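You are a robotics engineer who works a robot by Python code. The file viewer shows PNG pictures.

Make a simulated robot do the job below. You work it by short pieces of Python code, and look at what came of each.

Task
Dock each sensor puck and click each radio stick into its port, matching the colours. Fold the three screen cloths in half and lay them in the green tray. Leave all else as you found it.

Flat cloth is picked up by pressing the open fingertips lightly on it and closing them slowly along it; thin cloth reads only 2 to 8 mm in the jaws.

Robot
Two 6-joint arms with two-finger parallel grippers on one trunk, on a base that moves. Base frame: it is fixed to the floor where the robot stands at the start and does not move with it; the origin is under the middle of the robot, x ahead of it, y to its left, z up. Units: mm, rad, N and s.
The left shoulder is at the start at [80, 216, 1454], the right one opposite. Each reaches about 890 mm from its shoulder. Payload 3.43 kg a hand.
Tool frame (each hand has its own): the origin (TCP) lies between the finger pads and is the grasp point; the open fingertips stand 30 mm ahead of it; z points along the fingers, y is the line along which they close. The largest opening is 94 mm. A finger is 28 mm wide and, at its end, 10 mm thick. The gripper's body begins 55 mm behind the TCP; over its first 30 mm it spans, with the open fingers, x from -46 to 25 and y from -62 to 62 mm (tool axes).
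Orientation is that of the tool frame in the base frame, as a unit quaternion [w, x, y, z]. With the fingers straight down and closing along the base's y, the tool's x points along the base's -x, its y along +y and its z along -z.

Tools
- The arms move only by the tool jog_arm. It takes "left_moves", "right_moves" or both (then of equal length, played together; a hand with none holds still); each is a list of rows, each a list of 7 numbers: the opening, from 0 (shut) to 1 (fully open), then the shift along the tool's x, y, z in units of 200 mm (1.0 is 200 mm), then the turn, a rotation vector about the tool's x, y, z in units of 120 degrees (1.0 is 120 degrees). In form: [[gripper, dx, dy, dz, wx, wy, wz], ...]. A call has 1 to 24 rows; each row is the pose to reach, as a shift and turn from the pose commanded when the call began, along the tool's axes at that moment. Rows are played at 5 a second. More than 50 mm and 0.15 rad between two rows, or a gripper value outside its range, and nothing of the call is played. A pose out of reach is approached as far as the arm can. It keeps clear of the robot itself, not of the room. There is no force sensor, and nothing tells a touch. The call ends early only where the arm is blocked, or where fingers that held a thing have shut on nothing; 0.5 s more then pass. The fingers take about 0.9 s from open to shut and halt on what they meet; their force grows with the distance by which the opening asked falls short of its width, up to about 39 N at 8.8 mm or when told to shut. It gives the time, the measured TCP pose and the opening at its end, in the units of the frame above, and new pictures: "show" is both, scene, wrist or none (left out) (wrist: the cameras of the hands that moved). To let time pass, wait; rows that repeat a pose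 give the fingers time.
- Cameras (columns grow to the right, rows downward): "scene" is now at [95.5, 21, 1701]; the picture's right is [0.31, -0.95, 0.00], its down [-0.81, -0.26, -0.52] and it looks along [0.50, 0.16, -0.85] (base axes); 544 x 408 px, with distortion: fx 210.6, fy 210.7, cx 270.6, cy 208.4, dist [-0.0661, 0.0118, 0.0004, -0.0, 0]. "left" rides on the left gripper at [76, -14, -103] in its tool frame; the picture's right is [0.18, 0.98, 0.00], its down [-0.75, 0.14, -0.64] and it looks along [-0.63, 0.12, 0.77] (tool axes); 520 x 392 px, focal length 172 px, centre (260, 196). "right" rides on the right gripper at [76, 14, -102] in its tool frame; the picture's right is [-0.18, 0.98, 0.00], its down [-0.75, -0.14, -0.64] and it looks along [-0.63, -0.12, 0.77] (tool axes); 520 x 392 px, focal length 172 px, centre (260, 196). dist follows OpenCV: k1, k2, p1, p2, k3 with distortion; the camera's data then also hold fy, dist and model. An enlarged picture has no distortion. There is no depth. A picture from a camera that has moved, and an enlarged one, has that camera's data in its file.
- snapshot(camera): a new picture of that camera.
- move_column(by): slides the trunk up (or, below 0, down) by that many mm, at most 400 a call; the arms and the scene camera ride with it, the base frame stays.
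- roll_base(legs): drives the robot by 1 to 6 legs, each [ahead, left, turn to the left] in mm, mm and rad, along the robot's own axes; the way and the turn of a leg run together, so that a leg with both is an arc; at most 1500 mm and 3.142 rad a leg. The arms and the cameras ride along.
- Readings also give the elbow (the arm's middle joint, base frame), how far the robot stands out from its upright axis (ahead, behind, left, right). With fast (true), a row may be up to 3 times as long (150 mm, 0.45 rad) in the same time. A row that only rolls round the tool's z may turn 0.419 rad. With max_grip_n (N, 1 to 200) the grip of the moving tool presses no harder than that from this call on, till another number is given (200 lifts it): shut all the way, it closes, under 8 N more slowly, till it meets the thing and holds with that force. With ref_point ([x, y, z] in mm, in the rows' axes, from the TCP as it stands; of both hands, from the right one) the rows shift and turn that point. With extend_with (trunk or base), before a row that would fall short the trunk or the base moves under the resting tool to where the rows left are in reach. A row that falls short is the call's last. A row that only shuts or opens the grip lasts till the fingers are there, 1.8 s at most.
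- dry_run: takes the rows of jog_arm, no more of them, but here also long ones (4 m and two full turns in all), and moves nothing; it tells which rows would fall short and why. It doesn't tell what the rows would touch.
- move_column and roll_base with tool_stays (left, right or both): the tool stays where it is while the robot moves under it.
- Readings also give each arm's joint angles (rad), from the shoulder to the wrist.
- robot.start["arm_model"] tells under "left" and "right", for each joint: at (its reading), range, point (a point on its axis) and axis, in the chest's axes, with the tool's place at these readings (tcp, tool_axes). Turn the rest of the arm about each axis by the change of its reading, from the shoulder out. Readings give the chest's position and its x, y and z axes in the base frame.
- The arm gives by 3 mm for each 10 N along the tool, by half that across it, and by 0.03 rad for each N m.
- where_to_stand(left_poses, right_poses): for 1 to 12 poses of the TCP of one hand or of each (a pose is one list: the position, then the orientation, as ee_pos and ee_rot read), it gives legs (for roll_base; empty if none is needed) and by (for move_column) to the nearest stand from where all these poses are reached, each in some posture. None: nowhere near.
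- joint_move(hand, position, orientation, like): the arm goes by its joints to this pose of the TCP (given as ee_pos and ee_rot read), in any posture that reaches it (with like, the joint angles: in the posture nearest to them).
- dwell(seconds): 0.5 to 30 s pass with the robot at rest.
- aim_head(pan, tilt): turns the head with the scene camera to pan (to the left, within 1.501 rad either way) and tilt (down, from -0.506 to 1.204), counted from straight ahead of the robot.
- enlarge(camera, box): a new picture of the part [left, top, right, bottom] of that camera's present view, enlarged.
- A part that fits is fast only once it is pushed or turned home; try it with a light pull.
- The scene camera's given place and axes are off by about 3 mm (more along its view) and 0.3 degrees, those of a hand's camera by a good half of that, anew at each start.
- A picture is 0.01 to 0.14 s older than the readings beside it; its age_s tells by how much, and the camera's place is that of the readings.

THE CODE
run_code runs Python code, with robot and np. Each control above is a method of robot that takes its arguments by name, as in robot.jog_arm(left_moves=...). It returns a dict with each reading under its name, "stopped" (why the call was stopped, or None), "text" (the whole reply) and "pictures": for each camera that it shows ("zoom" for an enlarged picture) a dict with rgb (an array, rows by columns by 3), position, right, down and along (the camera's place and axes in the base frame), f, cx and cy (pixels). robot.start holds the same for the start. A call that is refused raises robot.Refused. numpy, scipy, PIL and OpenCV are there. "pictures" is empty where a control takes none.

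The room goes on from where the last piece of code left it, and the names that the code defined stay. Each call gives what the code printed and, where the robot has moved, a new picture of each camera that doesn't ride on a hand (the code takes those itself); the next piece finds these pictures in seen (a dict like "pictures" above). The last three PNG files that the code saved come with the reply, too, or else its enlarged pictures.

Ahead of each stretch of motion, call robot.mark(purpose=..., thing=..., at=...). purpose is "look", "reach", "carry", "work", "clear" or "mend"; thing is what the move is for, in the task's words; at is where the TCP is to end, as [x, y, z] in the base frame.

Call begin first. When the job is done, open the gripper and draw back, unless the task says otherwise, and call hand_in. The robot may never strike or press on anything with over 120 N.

Request:
begin()

```text
The code runs in /workdir/runs/start0.
time: 0.0
left_ee_pos: [492.1, 407.0, 1009.0]
left_ee_rot: [0.001, 0.0, 1.0, 0.0]
left_gripper_width: 93.9
left_joint angles: [0.435, 0.316, 0.0, 1.667, 0.0, -1.981, -0.435]
left_elbow: [214.0, 278.0, 1121.0]
right_ee_pos: [529.6, -49.4, 969.1]
right_ee_rot: [0.0, 0.001, 1.0, 0.0]
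right_gripper_width: 93.9
right_joint angles: [-0.354, 0.361, 0.0, 1.471, 0.0, -1.833, 0.356]
right_elbow: [233.0, -159.0, 1128.0]
trunk travel left (down, up): [-785.0, 55.0]
robot x, y, heading: [-1.6, 2.6, -0.001]
stands out: [580.0, 330.0, 470.0, 300.0]
chest position: [0.3, 0.1, 1453.6]
chest axes: [[1.0, 0.0, -0.0002], [0.0, 1.0, -0.0001], [0.0002, 0.0001, 1.0]]
head pan, tilt: [0.311, 1.021]
at 0 s; pictures: scene
```

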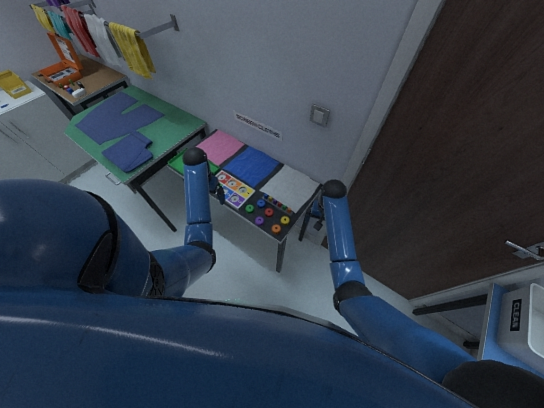

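```python
print(robot.start.keys())
print(robot.start['text'])
print(robot.start['arm_model'])
r=robot.enlarge(camera='scene',box=[160,120,340,255])
print(r['text'])
p=r['pictures']['zoom']; print({k:v for k,v in p.items() if k!='rgb'}, p['rgb'].shape)
p=robot.start['pictures']['scene']; print({k:v for k,v in p.items() if k!='rgb'}, p['rgb'].shape)
```

```text
dict_keys(['stopped', 'text', 'time', 'left_ee_pos', 'left_ee_rot', 'left_gripper_width', 'left_joint angles', 'left_elbow', 'right_ee_pos', 'right_ee_rot', 'right_gripper_width', 'right_joint angles', 'right_elbow', 'trunk travel left (down, up)', 'robot x, y, heading', 'stands out', 'chest position', 'chest axes', 'head pan, tilt', 'pictures', 'arm_model'])
time: 0.0
left_ee_pos: [492.1, 407.0, 1009.0]
left_ee_rot: [0.001, 0.0, 1.0, 0.0]
left_gripper_width: 93.9
left_joint angles: [0.435, 0.316, 0.0, 1.667, 0.0, -1.981, -0.435]
left_elbow: [214.0, 278.0, 1121.0]
right_ee_pos: [529.6, -49.4, 969.1]
right_ee_rot: [0.0, 0.001, 1.0, 0.0]
right_gripper_width: 93.9
right_joint angles: [-0.354, 0.361, 0.0, 1.471, 0.0, -1.833, 0.356]
right_elbow: [233.0, -159.0, 1128.0]
trunk travel left (down, up): [-785.0, 55.0]
robot x, y, heading: [-1.6, 2.6, -0.001]
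stands out: [580.0, 330.0, 470.0, 300.0]
chest position: [0.3, 0.1, 1453.6]
chest axes: [[1.0, 0.0, -0.0002], [0.0, 1.0, -0.0001], [0.0002, 0.0001, 1.0]]
head pan, tilt: [0.311, 1.021]
{'left': {'at': [0.43476, 0.3166, 0.0, 1.66679, -0.00017, -1.98147, -0.43424], 'range': [[-1.8675, 1.8675], [-1.15192, 2.16421], [0.0, 0.0], [0.03491, 2.56563], [-2.86234, 2.86234], [-2.00713, 2.00713], [-3.00197, 3.00197]], 'point': [[79.6, 215.5, 102.1], [79.6, 215.5, 0.2], [110.4, 229.8, -103.1], [214.0, 277.9, -332.6], [311.9, 323.4, -325.8], [491.3, 406.7, -239.1], [491.4, 406.7, -309.1]], 'axis': [[-0.0002, -0.0001, 1.0], [0.4212, -0.907, 0.0], [0.0, 0.0, 0.0], [0.4212, -0.907, 0.0], [-0.8308, -0.3859, -0.4012], [0.4213, -0.9069, -0.0001], [-0.0019, -0.001, 1.0]], 'slides': [False, False, False, False, False, False, False], 'tcp': [491.6, 406.9, -444.1], 'tool_axes': [[-1.0, -0.0006, -0.0019], [-0.0006, 1.0, 0.001], [0.0019, 0.001, -1.0]]}, 'right': {'at': [-0.35448, 0.36163, 0.0, 1.47096, -0.0007, -1.83277, 0.35605], 'range': [[-1.8675, 1.8675], [-1.15192, 2.16421], [0.0, 0.0], [0.03491, 2.56563], [-2.86234, 2.86234], [-2.00713, 2.00713], [-3.00197, 3.00197]], 'point': [[79.6, -215.8, 102.1], [79.6, -215.7, 0.2], [115.7, -202.4, -101.5], [232.4, -159.2, -325.7], [333.5, -121.8, -335.1], [529.1, -49.4, -279.1], [529.1, -49.4, -349.1]], 'axis': [[0.0002, 0.0001, -1.0], [0.3471, -0.9378, 0.0], [0.0, 0.0, 0.0], [0.3471, -0.9378, 0.0], [0.9058, 0.3353, 0.2591], [0.3469, -0.9379, 0.0008], [0.0003, -0.0007, -1.0]], 'slides': [False, False, False, False, False, False, False], 'tcp': [529.1, -49.5, -484.1], 'tool_axes': [[-1.0, 0.0018, -0.0003], [0.0018, 1.0, -0.0007], [0.0003, -0.0007, -1.0]]}}
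2.95 times; it has an f, cx and cy of its own
{'position': array([  95.5,   21. , 1701. ]), 'right': array([ 0.3058, -0.9521,  0.    ]), 'down': array([-0.8121, -0.2608, -0.522 ]), 'along': array([ 0.497 ,  0.1596, -0.853 ]), 'f': 620.4, 'cx': 335.4, 'cy': 268.8, 'age_s': 0.032} (410, 544, 3)
{'position': array([  95.5,   21. , 1701. ]), 'right': array([ 0.3058, -0.9521,  0.    ]), 'down': array([-0.8121, -0.2608, -0.522 ]), 'along': array([ 0.497 ,  0.1596, -0.853 ]), 'f': 210.6, 'cx': 270.6, 'cy': 208.4, 'fy': 210.7, 'dist': array([-0.0661,  0.0118,  0.0004, -0.    ,  0.    ]), 'model': 'radial', 'age_s': 0.032} (408, 544, 3)
at 0 s; pictures: 002_zoom.png
```

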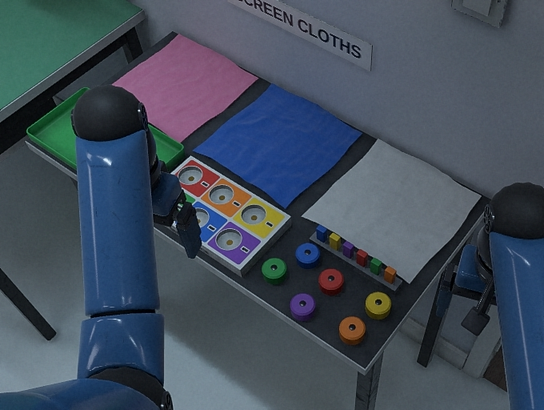

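```python
from PIL import Image
import cv2
def save(p,name,scale=1):
    im=Image.fromarray(p['rgb'] if isinstance(p,dict) else p)
    if scale!=1: im=im.resize((int(im.width*scale),int(im.height*scale)),Image.LANCZOS)
    im.save(name)
def meta(p): return {k:v for k,v in p.items() if k!='rgb'}
z1=robot.enlarge(camera='scene',box=[210,165,300,245])['pictures']['zoom']; save(z1,'a.png',2)
L0=robot.snapshot(camera='left')['pictures']['left']; save(L0,'b.png',2)
R0=robot.snapshot(camera='right')['pictures']['right']; save(R0,'c.png',2)
print(meta(z1),meta(L0),meta(R0))
```

```text
{'position': array([  95.5,   21. , 1701. ]), 'right': array([ 0.3058, -0.9521,  0.    ]), 'down': array([-0.8121, -0.2608, -0.522 ]), 'along': array([ 0.497 ,  0.1596, -0.853 ]), 'f': 1070.3, 'cx': 352.1, 'cy': 222.4, 'age_s': 0.032} {'position': array([ 415.5,  392.5, 1111.8]), 'right': array([-1.854e-01,  9.827e-01,  7.000e-04]), 'down': array([0.7532, 0.1417, 0.6424]), 'along': array([ 0.6312,  0.1196, -0.7664]), 'f': 172.1, 'cx': 260.0, 'cy': 196.0, 'age_s': 0.023} {'position': array([ 452.6,  -35. , 1072.4]), 'right': array([ 0.1851,  0.9828, -0.0013]), 'down': array([ 0.7542, -0.1412,  0.6413]), 'along': array([ 0.63  , -0.1197, -0.7673]), 'f': 172.1, 'cx': 260.0, 'cy': 196.0, 'age_s': 0.044}
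at 0 s; pictures: a.png, b.png, c.png
```

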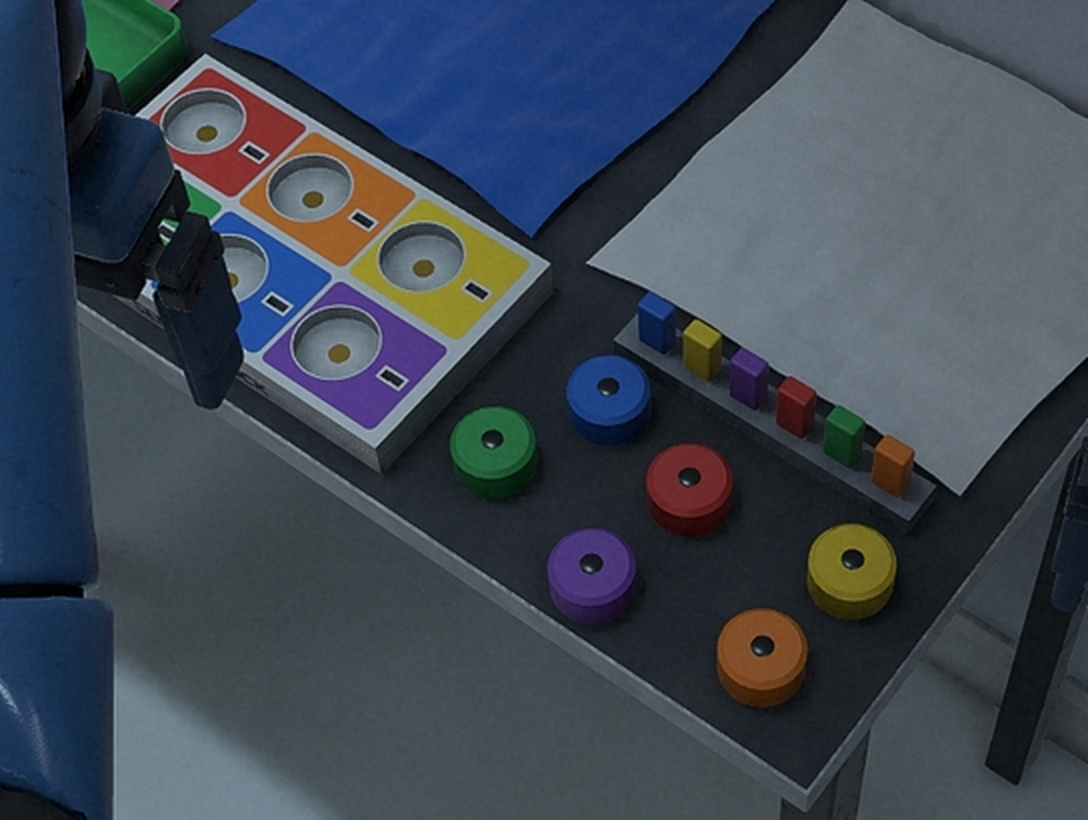

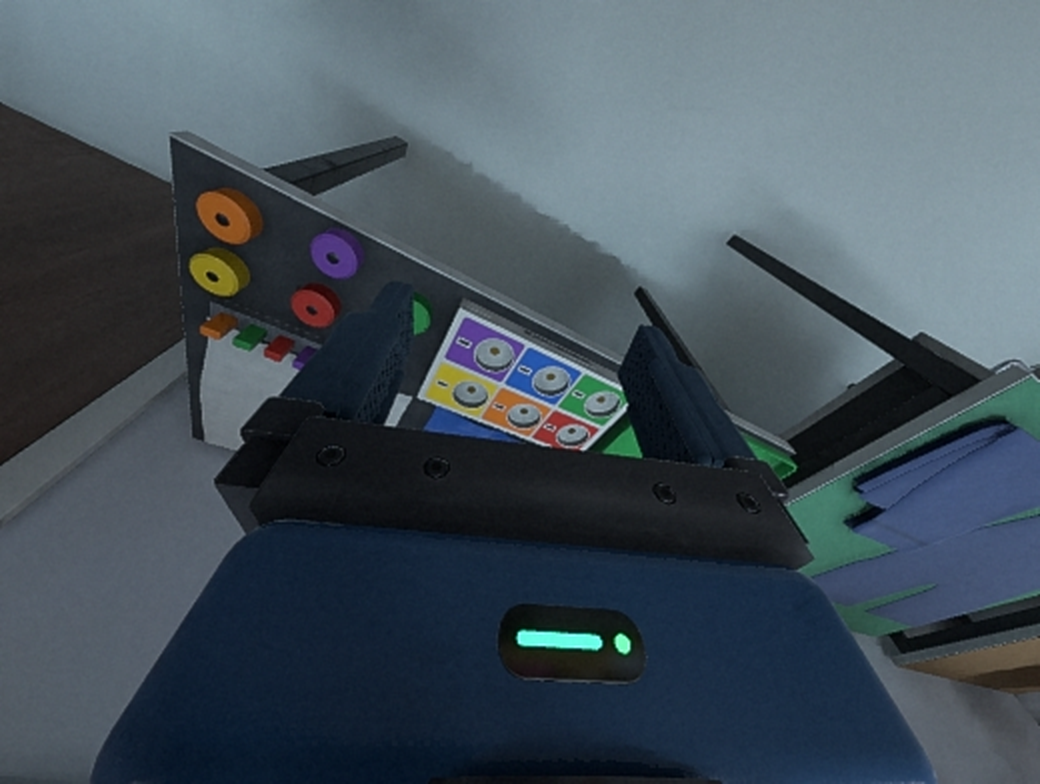

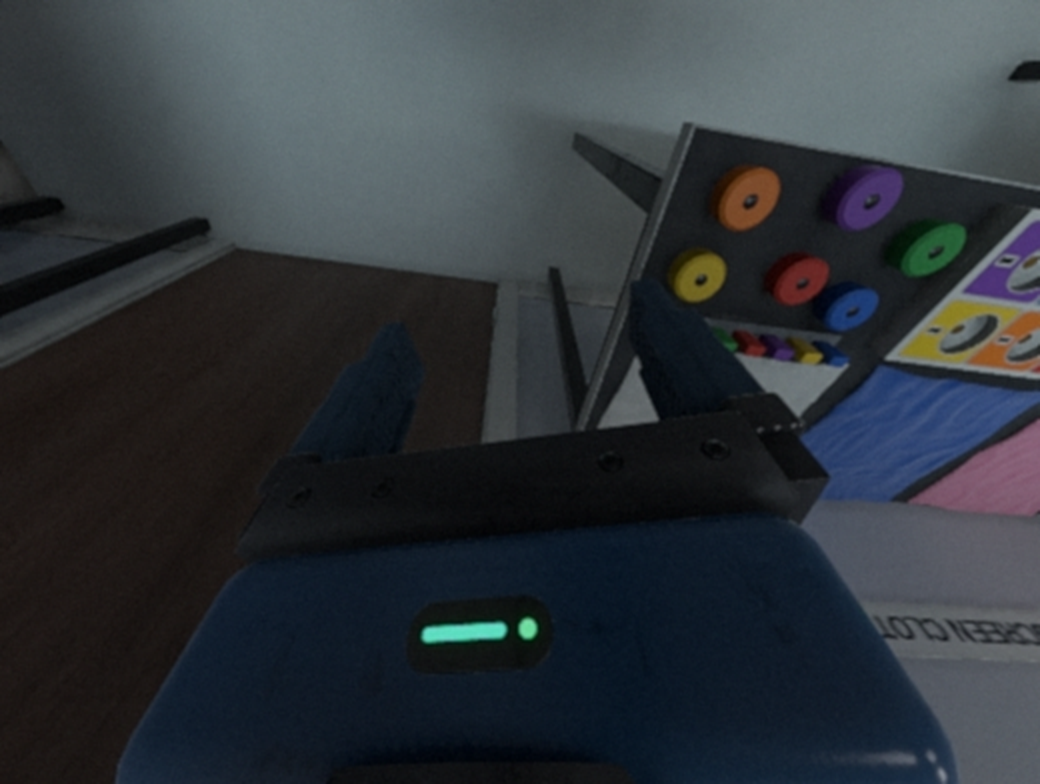

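```python
def ray(p,u,v):
    if 'dist' in p:
        K=np.array([[p['f'],0,p['cx']],[0,p['fy'],p['cy']],[0,0,1.]])
        x,y=cv2.undistortPoints(np.array([[[u,v]]],float),K,np.array(p['dist']))[0,0]
    else:
        x=(u-p['cx'])/p['f']; y=(v-p['cy'])/p['f']
    d=np.array(p['along'])+x*np.array(p['right'])+y*np.array(p['down'])
    return np.array(p['position'],float),d/np.linalg.norm(d)
def proj(p,X):
    X=np.atleast_2d(np.array(X,float))-p['position']
    c=np.stack([X@p['right'],X@p['down'],X@p['along']],1)
    x=c[:,0]/c[:,2]; y=c[:,1]/c[:,2]
    if 'dist' in p:
        k1,k2,p1,p2,k3=p['dist']; r2=x*x+y*y; k=1+k1*r2+k2*r2*r2+k3*r2**3
        x,y=x*k+2*p1*x*y+p2*(r2+2*x*x), y*k+p1*(r2+2*y*y)+2*p2*x*y
    return np.stack([p['f']*x+p['cx'],p.get('fy',p['f'])*y+p['cy']],1)
def onz(p,u,v,z):
    o,d=ray(p,u,v); return o+d*(z-o[2])/d[2]
def tri(obs):
    A=np.zeros((3,3));b=np.zeros(3);rs=[ray(*o) for o in obs]
    for o,d in rs:
        M=np.eye(3)-np.outer(d,d);A+=M;b+=M@o
    X=np.linalg.solve(A,b)
    return X,[round(float(np.linalg.norm(np.cross(X-o,d))),1) for o,d in rs]
np.set_printoptions(precision=1,suppress=True,linewidth=150)
def h(p,u,v,s=2): return (p,(u+.5)/s-.5,(v+.5)/s-.5)
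F={'orange':[h(z1,762,646),h(L0,222,219),h(R0,750,201)],
'purple':[h(z1,591,563),h(L0,332,258),h(R0,871,202)],
'yellow':[h(z1,852,559),h(L0,213,274),h(R0,700,279)],
'red':[h(z1,689,477),h(L0,311,308),h(R0,804,282)],
'green':[h(z1,492,439),h(R0,936,253)],
'blue':[h(z1,607,386),h(R0,853,312)],
'tablecorner':[h(z1,808,795),h(L0,171,134),h(R0,692,127)],
'dock FR':[h(z1,377,448),h(L0,461,307),h(R0,1033,210)],
'dock BR':[h(z1,551,264),h(L0,418,397),h(R0,885,359)],
'white corner':[h(z1,587,264),h(L0,407,395),h(R0,848,367)],
'blue corner':[h(z1,533,236),h(R0,878,366)],
'purple dock':[h(z1,339,353),h(L0,495,354)],
'yellow dock':[h(z1,423,268),h(L0,471,393)],
}
for k,o in F.items(): print(k,*tri(o))
```

```text
orange [545.2 135.1 761.1] [2.4, 2.7, 0.3]
purple [563.4 230.  761.6] [2.9, 2.7, 0.3]
yellow [605.1 106.  759.7] [2.0, 1.7, 0.7]
red [624.5 198.9 762.3] [2.2, 2.1, 0.1]
green [615.1 302.5 762.4] [2.3, 2.3]
blue [664.6 256.8 761. ] [2.0, 2.0]
tablecorner [490.2  94.1 731.5] [2.8, 2.6, 0.3]
dock FR [592.8 359.  762.6] [3.7, 2.4, 1.5]
dock BR [731.6 312.9 762.7] [4.5, 3.5, 1.1]
white corner [748.6 295.7 746.3] [4.7, 1.3, 3.5]
blue corner [759.  333.7 741. ] [2.5, 2.5]
purple dock [650.1 404.6 751.5] [5.4, 5.4]
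yellow dock [710.6 380.5 760.5] [5.9, 5.9]
at 0 s; pictures: none, as the robot has not moved
```

```python
TH=np.radians(-18.4); O=np.array([490.2,94.1])
def T2B(a,b,z=733.,th=None,o=None):
    th=TH if th is None else th; o=O if o is None else o
    return np.array([o[0]+a*np.cos(th)-b*np.sin(th),o[1]+a*np.sin(th)+b*np.cos(th),z])
def B2T(X):
    d=np.array(X[:2])-O; return np.array([d[0]*np.cos(TH)+d[1]*np.sin(TH),-d[0]*np.sin(TH)+d[1]*np.cos(TH),X[2]])
def ortho(p,a0,a1,b0,b1,z,s=1.0,grid=50):
    # picture: up = +a (away), left = +b
    H=int((a1-a0)*s);W=int((b1-b0)*s)
    aa,bb=np.meshgrid(a1-(np.arange(H)+.5)/s,b1-(np.arange(W)+.5)/s,indexing='ij')
    X=np.stack([O[0]+aa*np.cos(TH)-bb*np.sin(TH),O[1]+aa*np.sin(TH)+bb*np.cos(TH),np.full_like(aa,z)],-1).reshape(-1,3)
    uv=proj(p,X).reshape(H,W,2).astype(np.float32)
    im=cv2.remap(p['rgb'],uv[...,0],uv[...,1],cv2.INTER_CUBIC)
    im=np.ascontiguousarray(im)
    if grid:
        for a in np.arange(np.ceil(a0/grid)*grid,a1,grid):
            y=int((a1-a)*s); cv2.line(im,(0,y),(12,y),(255,255,0),1); cv2.putText(im,str(int(a)),(14,y+4),0,0.4,(255,255,0),1)
            for b in np.arange(np.ceil(b0/grid)*grid,b1,grid):
                x=int((b1-b)*s); cv2.circle(im,(x,y),1,(255,255,0),-1)
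        for b in np.arange(np.ceil(b0/grid)*grid,b1,grid):
            x=int((b1-b)*s); cv2.line(im,(x,0),(x,12),(255,255,0),1); cv2.putText(im,str(int(b)),(x-10,24),0,0.4,(255,255,0),1)
    return im
zz=robot.enlarge(camera='scene',box=[160,120,340,255])['pictures']['zoom']
save(ortho(zz,-80,620,-100,1000,733,1.1),'a.png')
z2=robot.enlarge(camera='scene',box=[160,120,250,190])['pictures']['zoom']; save(z2,'b.png',2)
z3=robot.enlarge(camera='scene',box=[240,130,340,230])['pictures']['zoom']; save(z3,'c.png',2)
```

```text
at 0 s; pictures: a.png, b.png, c.png
```

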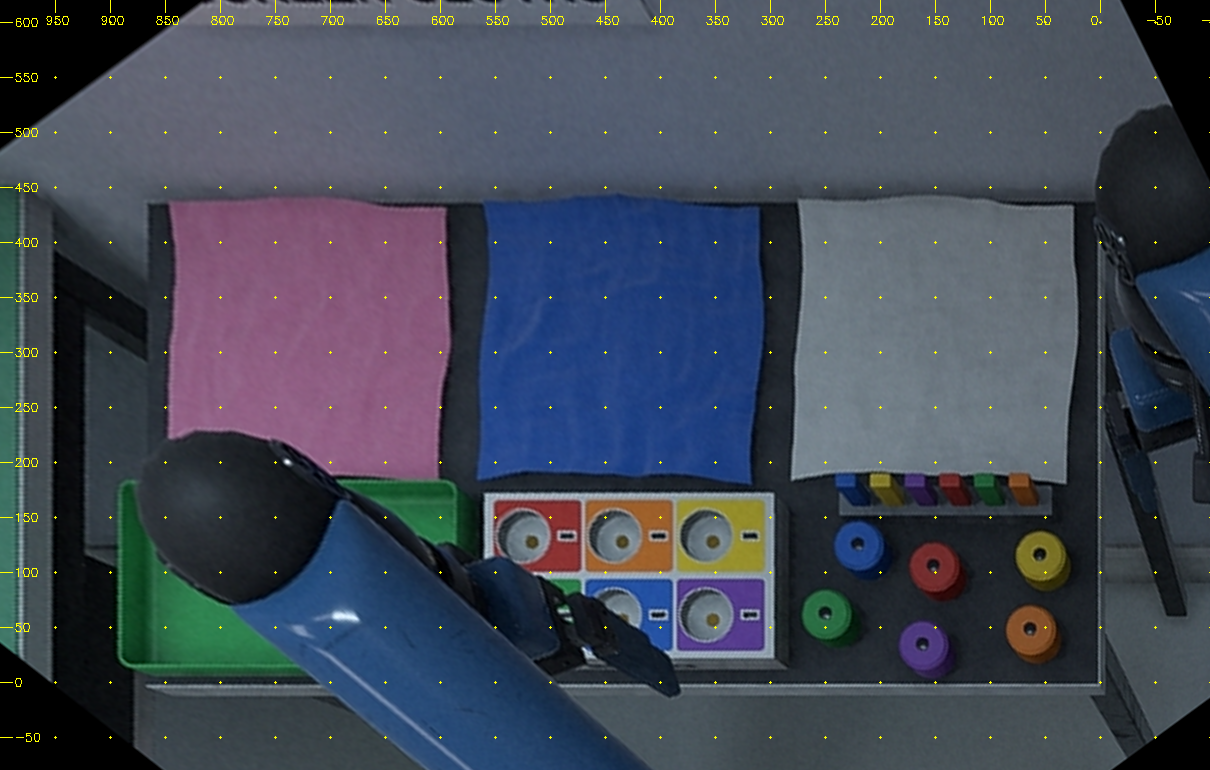

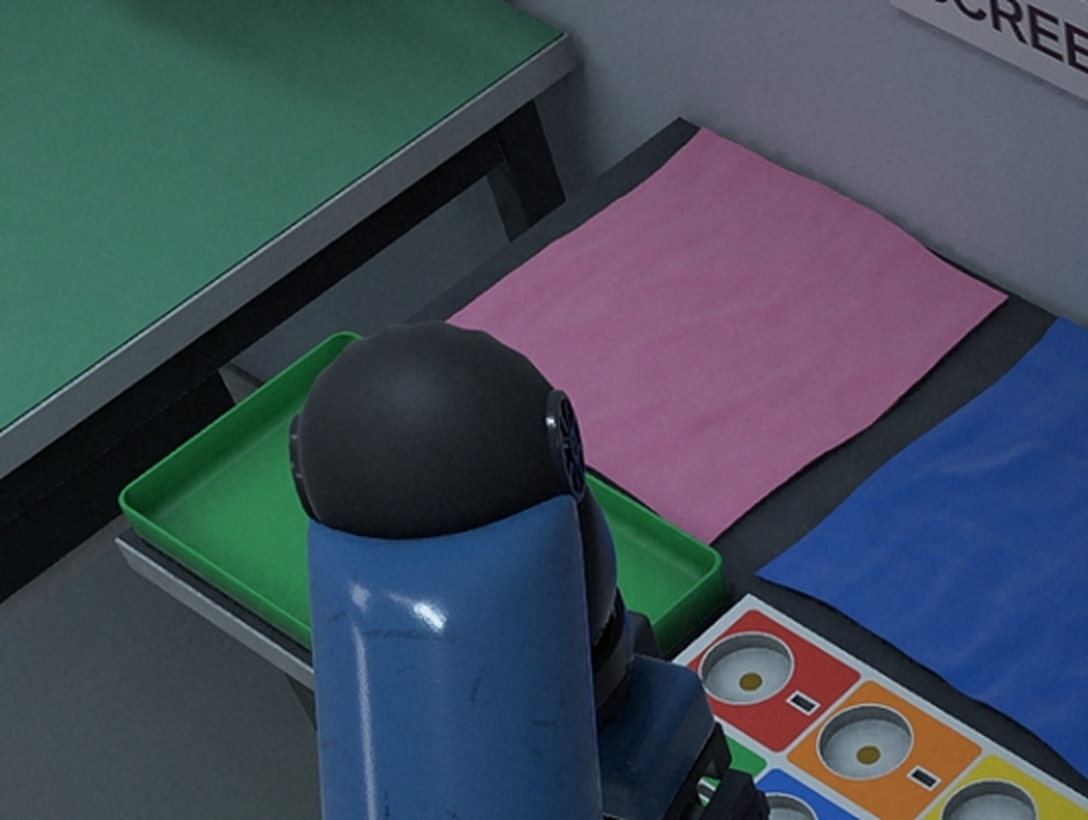

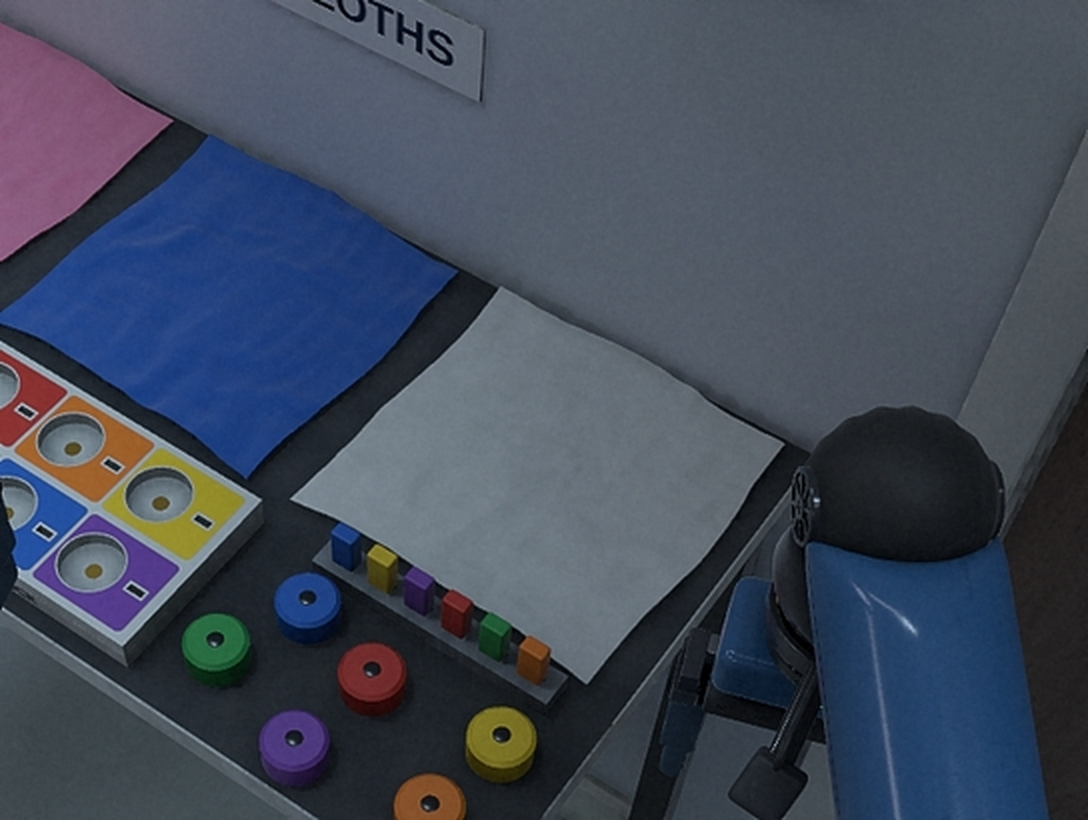

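```python
from scipy.spatial.transform import Rotation as Rot, Slerp
from scipy.optimize import least_squares
AM=robot.start['arm_model']
def fk(hand,q):
    m=AM[hand]; R=np.eye(3); t=np.zeros(3); pts=[]
    for i in range(7):
        p=np.array(m['point'][i]); ax=np.array(m['axis'][i]); pts.append(R@p+t)
        if i==2: continue
        Ri=Rot.from_rotvec(ax/np.linalg.norm(ax)*(q[i]-m['at'][i])).as_matrix()
        t=t+R@(p-Ri@p); R=R@Ri
    return R@np.array(m['tcp'])+t, R@np.array(m['tool_axes']).T, pts
def ik(hand,P,Rm,q0=None):
    m=AM[hand]; idx=[0,1,3,4,5,6]; q0=np.array(m['at'] if q0 is None else q0,float)
    lo=np.array(m['range'])[idx,0]; hi=np.array(m['range'])[idx,1]
    def f(x):
        q=np.zeros(7); q[idx]=x; p,R,_=fk(hand,q)
        return np.r_[p-P,200*Rot.from_matrix(R@Rm.T).as_rotvec()]
    s=least_squares(f,np.clip(q0[idx],lo+1e-3,hi-1e-3),bounds=(lo,hi))
    q=np.zeros(7); q[idx]=s.x
    return q,np.linalg.norm(s.fun)
RD=np.diag([-1.,1,-1])
def Rz(a): return Rot.from_euler('z',a).as_matrix()
def Ry(a): return Rot.from_euler('y',a).as_matrix()
def Rx(a): return Rot.from_euler('x',a).as_matrix()
print('green table corner', tri([h(zz,143,12,1),h(L0,1040,370)]))
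s0=robot.start['pictures']['scene']
print('green front corner', tri([(s0,127,182),h(L0,1035,375)]))
for u in (0,130,260,390,519): print('floor top row',onz(L0,u,0,0),onz(R0,u,0,0))
np.set_printoptions(precision=2)
for zs in (1300,1250,1200):
  for (a0,b0) in ((-330,330),):
    print(zs,a0,b0)
    for (a,b,z,yaw) in ((40,55,770,0),(40,55,860,0),(165,70,800,90),(165,70,870,90),(125,510,790,0),(50,510,870,0),(125,470,810,90),(50,470,870,90),(310,100,760,90),(310,200,760,90),(310,300,900,90)):
        P=np.array([a-a0,b-b0,z-zs]); q,e=ik('right',P,Rz(np.radians(yaw))@RD); print('  ',(a,b,z,yaw),q,round(e,1),fk('right',q)[2][3]+[a0,b0,zs])
z4=robot.enlarge(camera='scene',box=[40,60,240,230])['pictures']['zoom']; save(z4,'a.png',2)
```

```text
green table corner (array([ 437.8,  284. , 1273.9]), [108.0, 108.0])
green front corner (array([ 539.4, 1011.6,  799.5]), [0.3, 0.3])
floor top row [ 455.2 -739.6    0. ] [   88.  -1070.1     0. ]
floor top row [ 351.3 -189.2    0. ] [ 188.4 -537.5    0. ]
floor top row [247.3 361.5   0. ] [288.7  -5.6   0. ]
floor top row [143.3 912.6   0. ] [388.8 525.7   0. ]
floor top row [  40.  1459.9    0. ] [ 488.1 1052.1    0. ]
1300 -330 330
   (40, 55, 770, 0) [ 0.2  -0.16  0.    1.97 -0.   -1.81 -0.2 ] 0.0 [-270.99  118.5   936.46]
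   (40, 55, 860, 0) [ 0.2  -0.14  0.    2.21 -0.   -2.01 -0.2 ] 15.4 [-263.6   116.99  936.1 ]
   (165, 70, 800, 90) [ 0.11  0.18  0.    1.67 -0.   -1.86 -1.68] 0.0 [-148.35  103.41  950.59]
   (165, 70, 870, 90) [ 0.11  0.21  0.    1.84 -0.   -2.01 -1.68] 11.6 [-139.13  102.43  953.45]
   (125, 510, 790, 0) [-0.81  0.57  0.    1.06  0.   -1.62  0.81] 0.0 [ -94.6   278.43 1014.68]
   (50, 510, 870, 0) [-0.92  0.44  0.    1.52  0.   -1.96  0.92] 0.0 [-136.1   264.74  988.69]
   (125, 470, 810, 90) [-0.76  0.47  0.    1.28  0.   -1.75 -0.81] 0.0 [-106.6   250.5   994.41]
   (50, 470, 870, 90) [-0.87  0.36  0.    1.65  0.   -2.01 -0.7 ] 0.2 [-145.77  238.11  973.92]
   (310, 100, 760, 90) [ 0.03  0.65  0.    0.82  0.   -1.47 -1.6 ] 0.0 [  -2.27  107.95 1033.44]
   (310, 200, 760, 90) [-0.15  0.68  0.    0.77  0.   -1.45 -1.42] 0.0 [   3.03  153.03 1041.29]
   (310, 300, 900, 90) [-0.32  0.75  0.    1.08  0.   -1.83 -1.25] 0.0 [   9.52  200.4  1059.82]
1250 -330 330
   (40, 55, 770, 0) [ 0.2  -0.13  0.    2.1  -0.   -1.97 -0.2 ] 0.0 [-260.9   116.44  886.01]
   (40, 55, 860, 0) [ 0.2  -0.16  0.    2.35 -0.   -2.01 -0.2 ] 42.0 [-272.04  118.72  886.52]
   (165, 70, 800, 90) [ 0.11  0.22  0.    1.79 -0.   -2.01 -1.68] 0.0 [-136.79  102.18  904.21]
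   (165, 70, 870, 90) [ 0.11  0.2   0.    1.97 -0.   -2.01 -1.68] 39.6 [-142.87  102.83  902.26]
   (125, 510, 790, 0) [-0.81  0.57  0.    1.21  0.   -1.78  0.81] 0.0 [-94.07 278.99 965.3 ]
   (50, 510, 870, 0) [-0.92  0.46  0.    1.62  0.   -2.01  0.92] 19.2 [-133.27  268.47  941.58]
   (125, 470, 810, 90) [-0.76  0.49  0.    1.4   0.   -1.9  -0.81] 0.0 [-102.02  254.84  948.59]
   (50, 470, 870, 90) [-0.87  0.35  0.    1.77  0.   -2.01 -0.7 ] 29.0 [-146.98  236.68  922.99]
   (310, 100, 760, 90) [ 0.03  0.62  0.    1.03  0.   -1.65 -1.6 ] 0.0 [ -9.46 108.14 976.93]
   (310, 200, 760, 90) [-0.15  0.65  0.    0.98  0.   -1.63 -1.42] 0.0 [ -5.6  151.71 982.93]
   (310, 300, 900, 90) [-0.32  0.78  0.    1.17  0.   -1.96 -1.25] 0.0 [  17.47  203.04 1019.71]
1200 -330 330
   (40, 55, 770, 0) [ 0.2  -0.14  0.    2.24 -0.   -2.01 -0.2 ] 20.7 [-265.57  117.4   836.18]
   (40, 55, 860, 0) [ 0.2  -0.18  0.    2.47  0.   -2.01 -0.2 ] 68.5 [-276.73  119.67  836.85]
   (165, 70, 800, 90) [ 0.11  0.2   0.    1.92 -0.   -2.01 -1.68] 28.5 [-141.79  102.71  852.6 ]
   (165, 70, 870, 90) [ 0.11  0.2   0.    2.08 -0.   -2.01 -1.68] 66.4 [-142.76  102.82  852.29]
   (125, 510, 790, 0) [-0.81  0.6   0.    1.32  0.   -1.92  0.81] 0.0 [-89.08 284.25 921.23]
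   (50, 510, 870, 0) [-0.92  0.46  0.    1.72  0.   -2.01  0.92] 46.9 [-132.06  270.05  892.84]
   (125, 470, 810, 90) [-0.76  0.53  0.    1.5   0.   -2.01 -0.81] 5.4 [-94.94 261.54 905.43]
   (50, 470, 870, 90) [-0.87  0.36  0.    1.88  0.   -2.01 -0.7 ] 56.3 [-146.32  237.45  873.49]
   (310, 100, 760, 90) [ 0.03  0.63  0.    1.17  0.   -1.8  -1.6 ] 0.0 [ -7.6  108.09 928.58]
   (310, 200, 760, 90) [-0.15  0.65  0.    1.13  0.   -1.78 -1.42] 0.0 [ -4.6  151.87 933.87]
   (310, 300, 900, 90) [-0.32  0.84  0.    1.2   0.   -2.01 -1.25] 15.3 [ 28.95 206.84 985.37]
at 0 s; pictures: a.png
```

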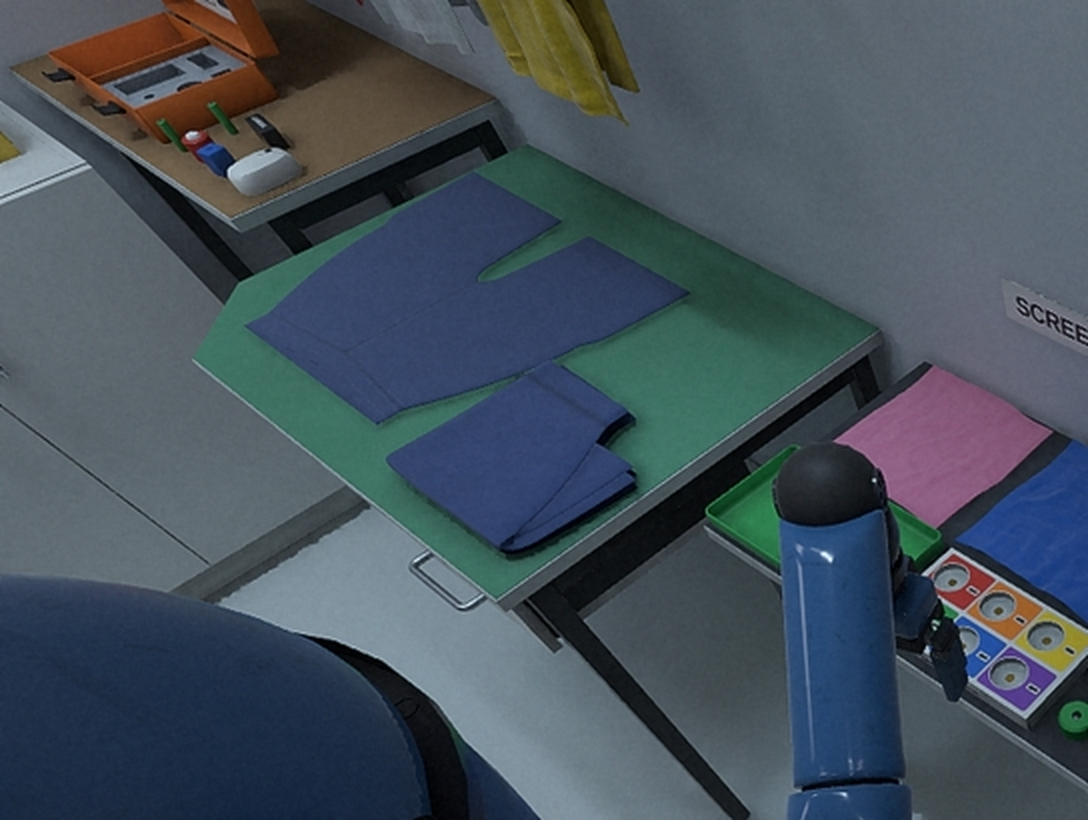

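```python
zr=robot.enlarge(camera='right',box=[340,120,440,195])['pictures']['zoom']; save(zr,'a.png',2)
zl=robot.enlarge(camera='left',box=[85,125,185,200])['pictures']['zoom']; save(zl,'b.png',2)
zl2=robot.enlarge(camera='left',box=[200,140,320,230])['pictures']['zoom']; save(zl2,'c.png',2)
print(meta(zr),meta(zl))
```

```text
{'position': array([ 452.6,  -35. , 1072.4]), 'right': array([ 0.19,  0.98, -0.  ]), 'down': array([ 0.75, -0.14,  0.64]), 'along': array([ 0.63, -0.12, -0.77]), 'f': 894.9, 'cx': -416.0, 'cy': 396.2, 'age_s': 0.044} {'position': array([ 415.5,  392.5, 1111.8]), 'right': array([-0.19,  0.98,  0.  ]), 'down': array([0.75, 0.14, 0.64]), 'along': array([ 0.63,  0.12, -0.77]), 'f': 894.9, 'cx': 910.0, 'cy': 370.2, 'age_s': 0.023}
at 0 s; pictures: a.png, b.png, c.png
```

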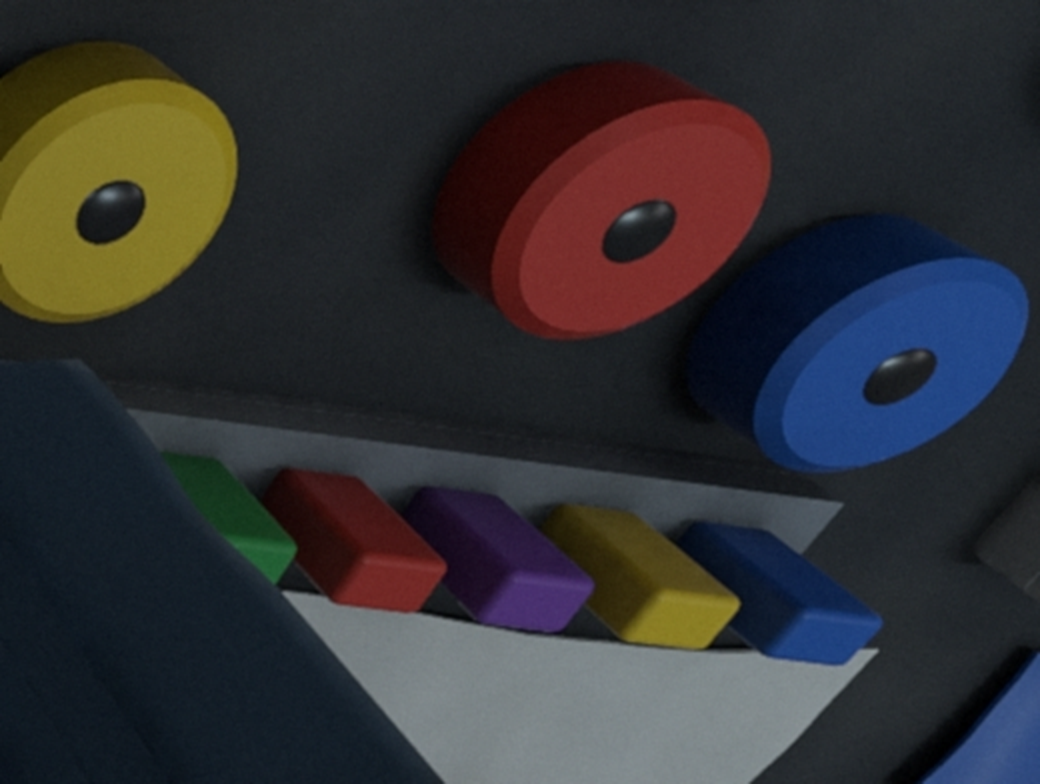

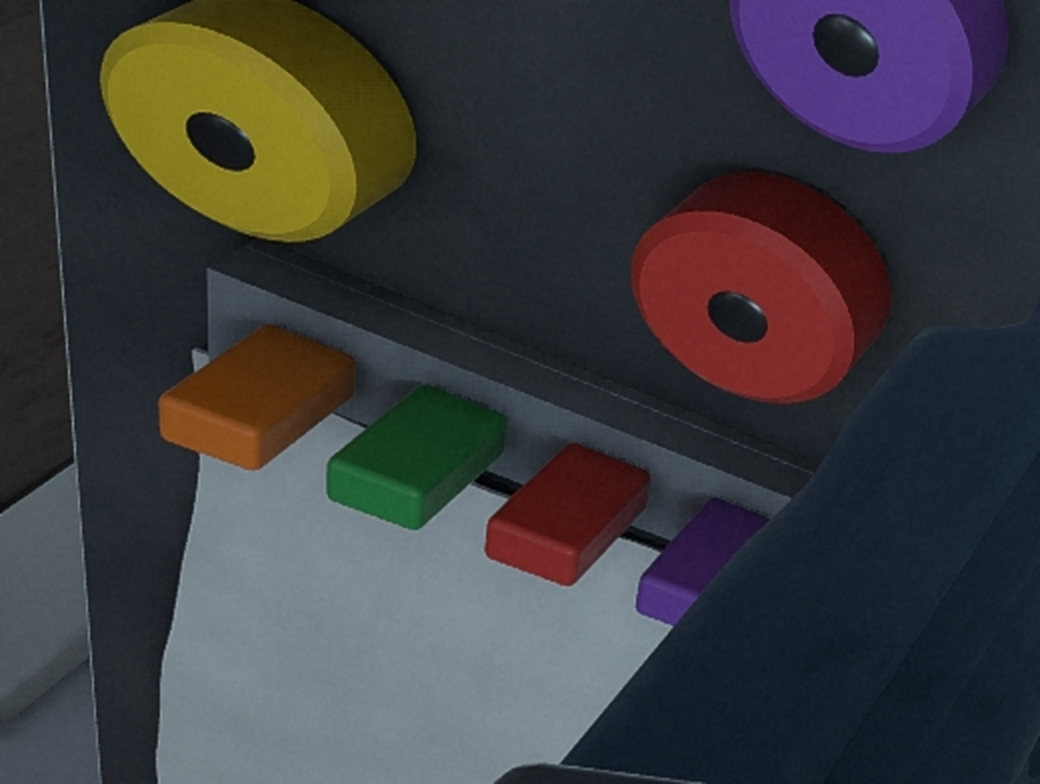

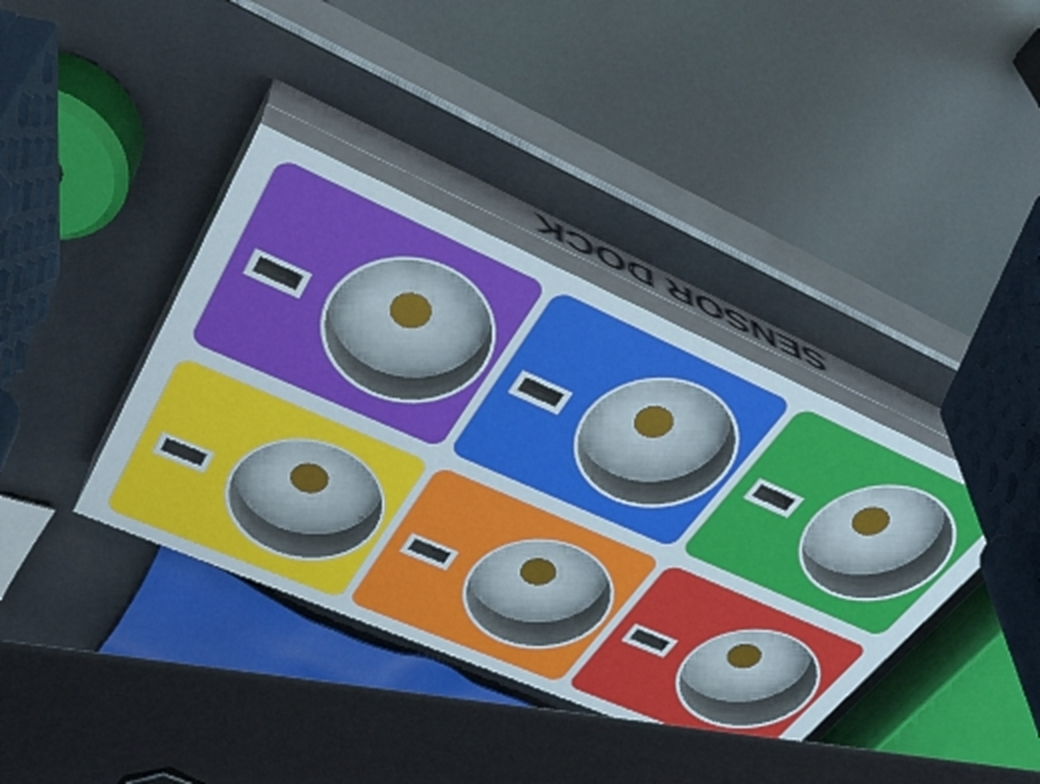

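```python
S=dict(robot.start)
def upd(r):
    for k,v in r.items():
        if k!='pictures': S[k]=v
    if r.get('stopped'): print('STOPPED:',r['stopped'])
    return r
def leg_to(x,y,th):
    x0,y0,h0=S['robot x, y, heading']; d=Rz(-h0)[:2,:2]@np.array([x-x0,y-y0]); t=th-h0
    if abs(t)>1e-4:
        V=np.array([[np.sin(t)/t,-(1-np.cos(t))/t],[(1-np.cos(t))/t,np.sin(t)/t]]); d=np.linalg.solve(V,d)
    return [float(d[0]),float(d[1]),float(t)]
t=T2B(-365,300); lg=leg_to(t[0],t[1],TH); print(lg)
robot.mark(purpose='reach',thing='sensor pucks',at=[float(v) for v in T2B(165,251,844)])
r=upd(robot.roll_base(legs=[lg])); print(r['text'])
r=upd(robot.move_column(by=-120))
r=upd(robot.aim_head(pan=0.0,tilt=1.1)); print(r['text'])
```

```text
[158.92014750310696, 525.7716250454633, -0.32014058236695664]
time: 3.7
left_ee_pos: [845.4, 706.9, 1008.2]
left_ee_rot: [0.0, 0.167, 0.986, 0.0]
left_gripper_width: 93.9
left_joint angles: [0.435, 0.318, 0.0, 1.665, 0.0, -1.981, -0.435]
left_elbow: [540.0, 676.0, 1121.0]
right_ee_pos: [730.1, 263.6, 968.5]
right_ee_rot: [0.0, 0.169, 0.986, -0.001]
right_gripper_width: 93.9
right_joint angles: [-0.354, 0.363, 0.0, 1.47, 0.0, -1.831, 0.356]
right_elbow: [413.0, 256.9, 1128.0]
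trunk travel left (down, up): [-785.0, 55.0]
robot x, y, heading: [249.4, 484.8, -0.335]
stands out: [580.0, 350.0, 470.0, 350.0]
chest position: [247.0, 485.6, 1453.6]
chest axes: [[0.9439, -0.3303, -0.0007], [0.3303, 0.9439, -0.0012], [0.001, 0.0009, 1.0]]
head pan, tilt: [0.311, 1.021]
time: 6.9
left_ee_pos: [844.6, 705.9, 888.8]
left_ee_rot: [0.001, 0.168, 0.986, 0.0]
left_gripper_width: 93.9
left_joint angles: [0.435, 0.318, 0.0, 1.665, 0.0, -1.981, -0.435]
left_elbow: [540.0, 676.0, 1001.0]
right_ee_pos: [729.5, 262.3, 848.8]
right_ee_rot: [0.0, 0.169, 0.986, -0.001]
right_gripper_width: 93.9
right_joint angles: [-0.354, 0.363, 0.0, 1.468, 0.0, -1.831, 0.356]
right_elbow: [413.0, 257.0, 1008.0]
trunk travel left (down, up): [-665.0, 175.0]
robot x, y, heading: [249.4, 484.6, -0.335]
stands out: [580.0, 350.0, 470.0, 350.0]
chest position: [245.8, 484.2, 1333.6]
chest axes: [[0.9438, -0.3306, -0.0002], [0.3306, 0.9438, -0.0001], [0.0002, 0.0, 1.0]]
head pan, tilt: [0.002, 1.1]
at 7 s; pictures: scene
```

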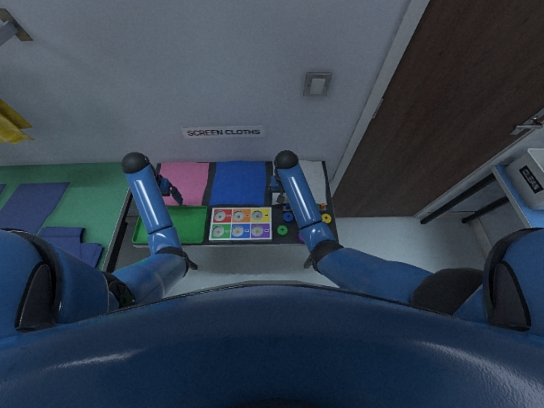

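```python
def zoom(cam,box): return robot.enlarge(camera=cam,box=[int(round(b)) for b in box])['pictures']['zoom']
def snap(cam): return robot.snapshot(camera=cam)['pictures'][cam]
s1=zoom('scene',[200,185,291,253]); save(s1,'a.png',2)
s1b=zoom('scene',[255,185,346,253])
R1=snap('right'); save(R1,'b.png',2)
L1=snap('left'); save(L1,'c.png',2)
print(meta(s1),meta(R1),meta(L1))
```

```text
{'position': array([ 333.9,  453.5, 1575.9]), 'right': array([-0.33, -0.94,  0.  ]), 'down': array([-0.84,  0.29, -0.45]), 'along': array([ 0.43, -0.15, -0.89]), 'f': 1248.2, 'cx': 422.5, 'cy': 141.0, 'age_s': 0.022} {'position': array([661.8, 301.1, 952. ]), 'right': array([ 0.5 ,  0.87, -0.  ]), 'down': array([ 0.67, -0.38,  0.64]), 'along': array([ 0.56, -0.32, -0.77]), 'f': 172.1, 'cx': 260.0, 'cy': 196.0, 'age_s': 0.033} {'position': array([767.5, 717.5, 991.6]), 'right': array([0.15, 0.99, 0.  ]), 'down': array([ 0.76, -0.12,  0.64]), 'along': array([ 0.63, -0.1 , -0.77]), 'f': 172.1, 'cx': 260.0, 'cy': 196.0, 'age_s': 0.046}
at 7 s; pictures: a.png, b.png, c.png
```

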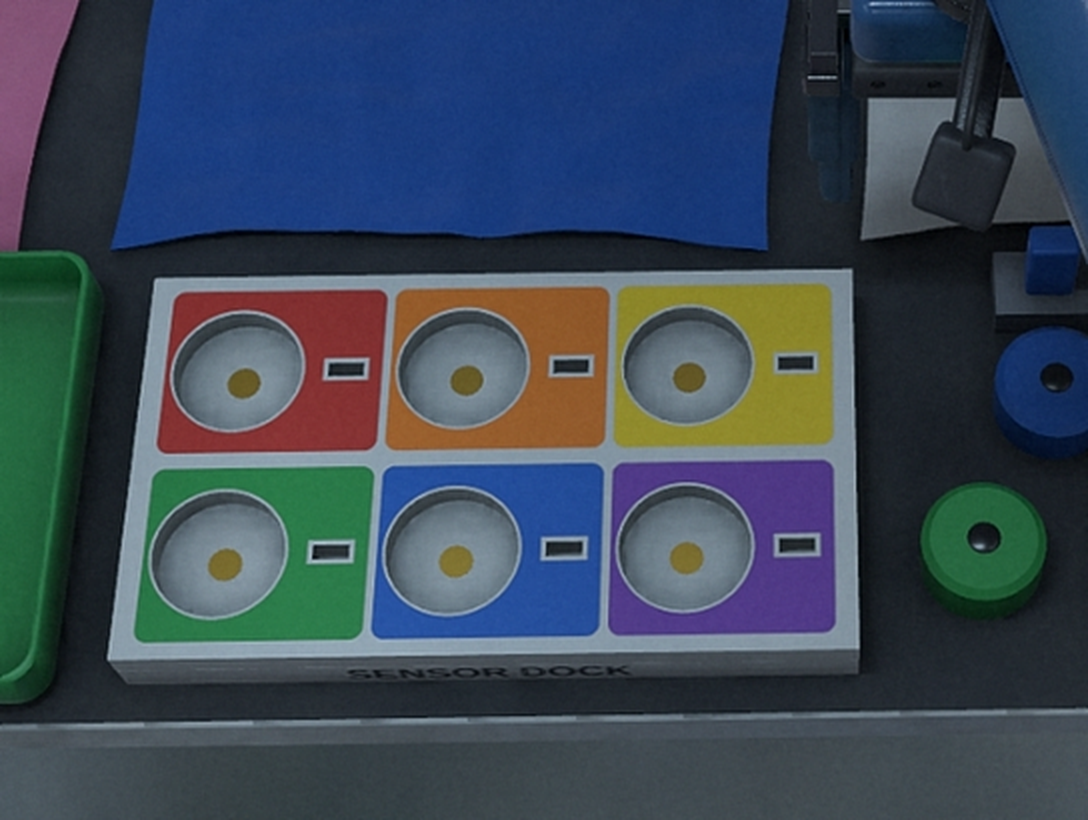

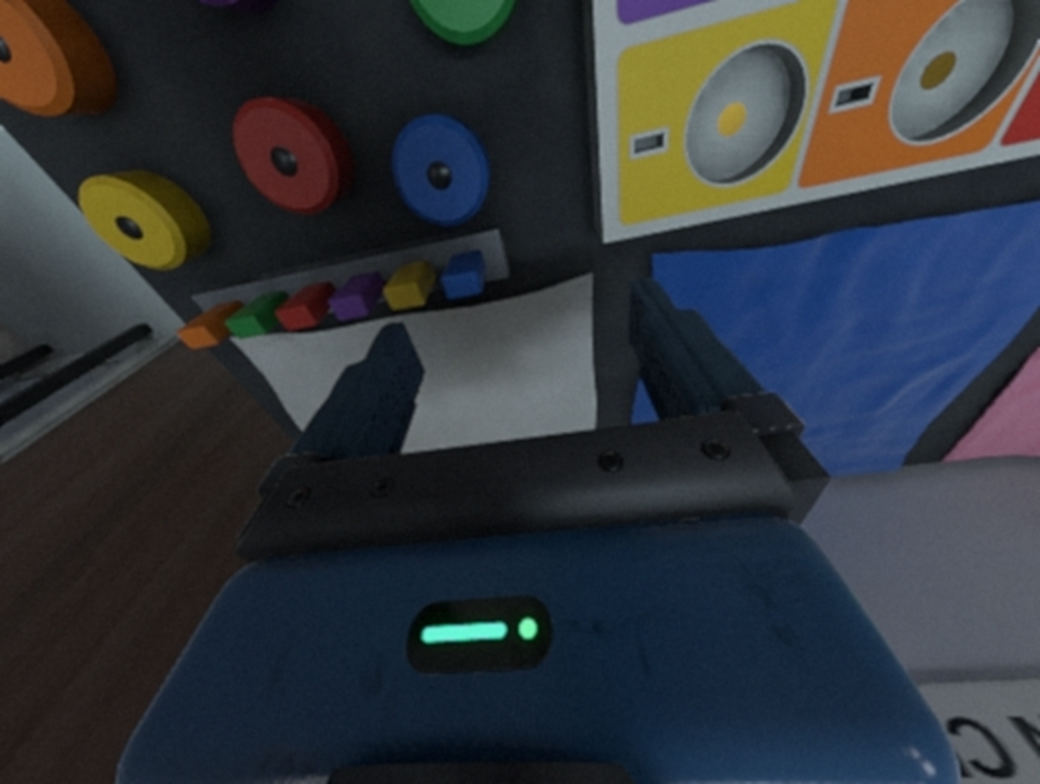

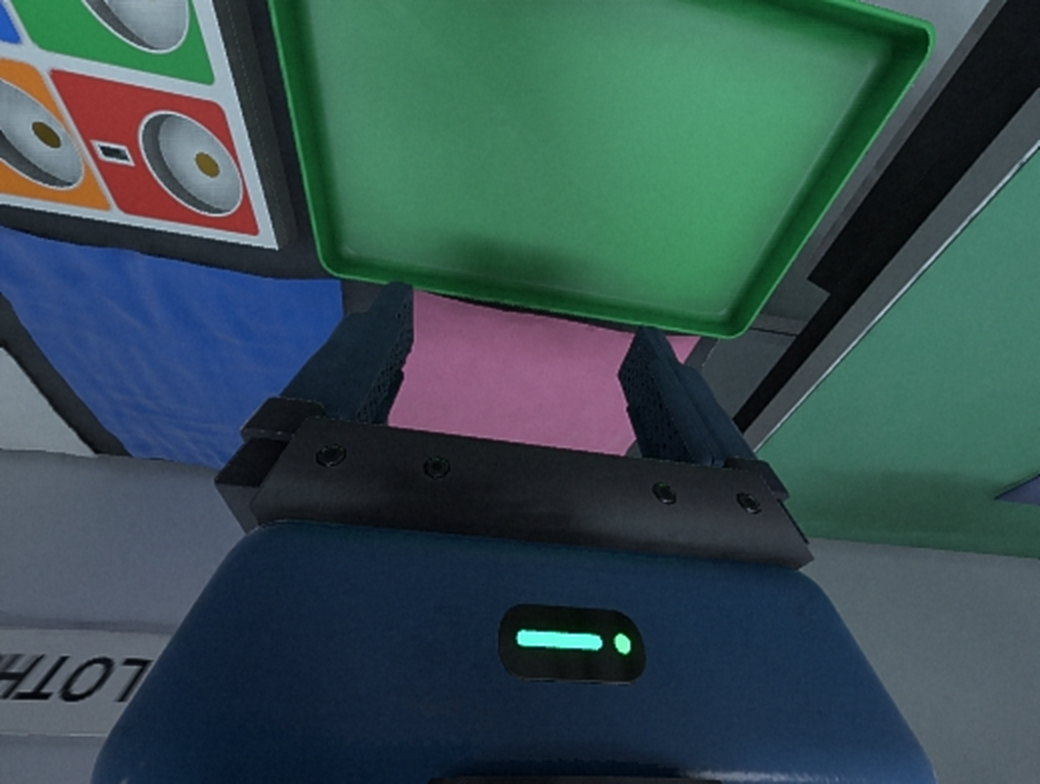

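```python
def hires(cam,box,s=5):
    # mosaic of enlargements in an ideal pinhole picture (hand cameras)
    base=snap(cam); f=base['f']; l,t,r_,b=box
    W=int((r_-l)*s); H=int((b-t)*s); out=np.zeros((H,W,3),np.uint8)
    P={k:base[k] for k in ('position','right','down','along')}
    P['f']=f*s; P['cx']=(base['cx']-l)*s; P['cy']=(base['cy']-t)*s
    tw,th=int(520/s),int(392/s)
    for y in range(t,b,th-4):
        for x in range(l,r_,tw-4):
            x0=min(x,520-tw); y0=min(y,392-th)
            z=zoom(cam,[x0,y0,x0+tw,y0+th]); k=P['f']/z['f']
            M=np.array([[k,0,P['cx']-k*z['cx']],[0,k,P['cy']-k*z['cy']]])
            w=cv2.warpAffine(z['rgb'],M,(W,H),flags=cv2.INTER_LINEAR)
            m=np.zeros(z['rgb'].shape[:2],np.uint8); m[2:-2,2:-2]=255
            m=cv2.warpAffine(m,M,(W,H),flags=cv2.INTER_NEAREST)>0
            out[m]=w[m]
    P['rgb']=out; P['cam']=cam
    P['tcp']=np.array(S[cam+'_ee_pos'],float); P['quat']=np.array(S[cam+'_ee_rot'],float)
    return P
import time
t0=time.time()
HR1=hires('right',[0,0,520,220]); HL1=hires('left',[0,0,520,220]); print(time.time()-t0)
print(zoom('right',[100,100,204,178])['cx'],zoom('right',[100,100,204,178])['cy'],zoom('right',[100,100,204,178])['rgb'].shape)
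save(ortho(HR1,0,220,0,560,760,2),'a.png')
save(ortho(s1,0,220,0,560,760,2),'b.png')
save(ortho(HL1,0,220,340,900,760,2),'c.png')
```

```text
10.987933158874512
800.0 481.0 (392, 520, 3)
at 7 s; pictures: a.png, b.png, c.png
```

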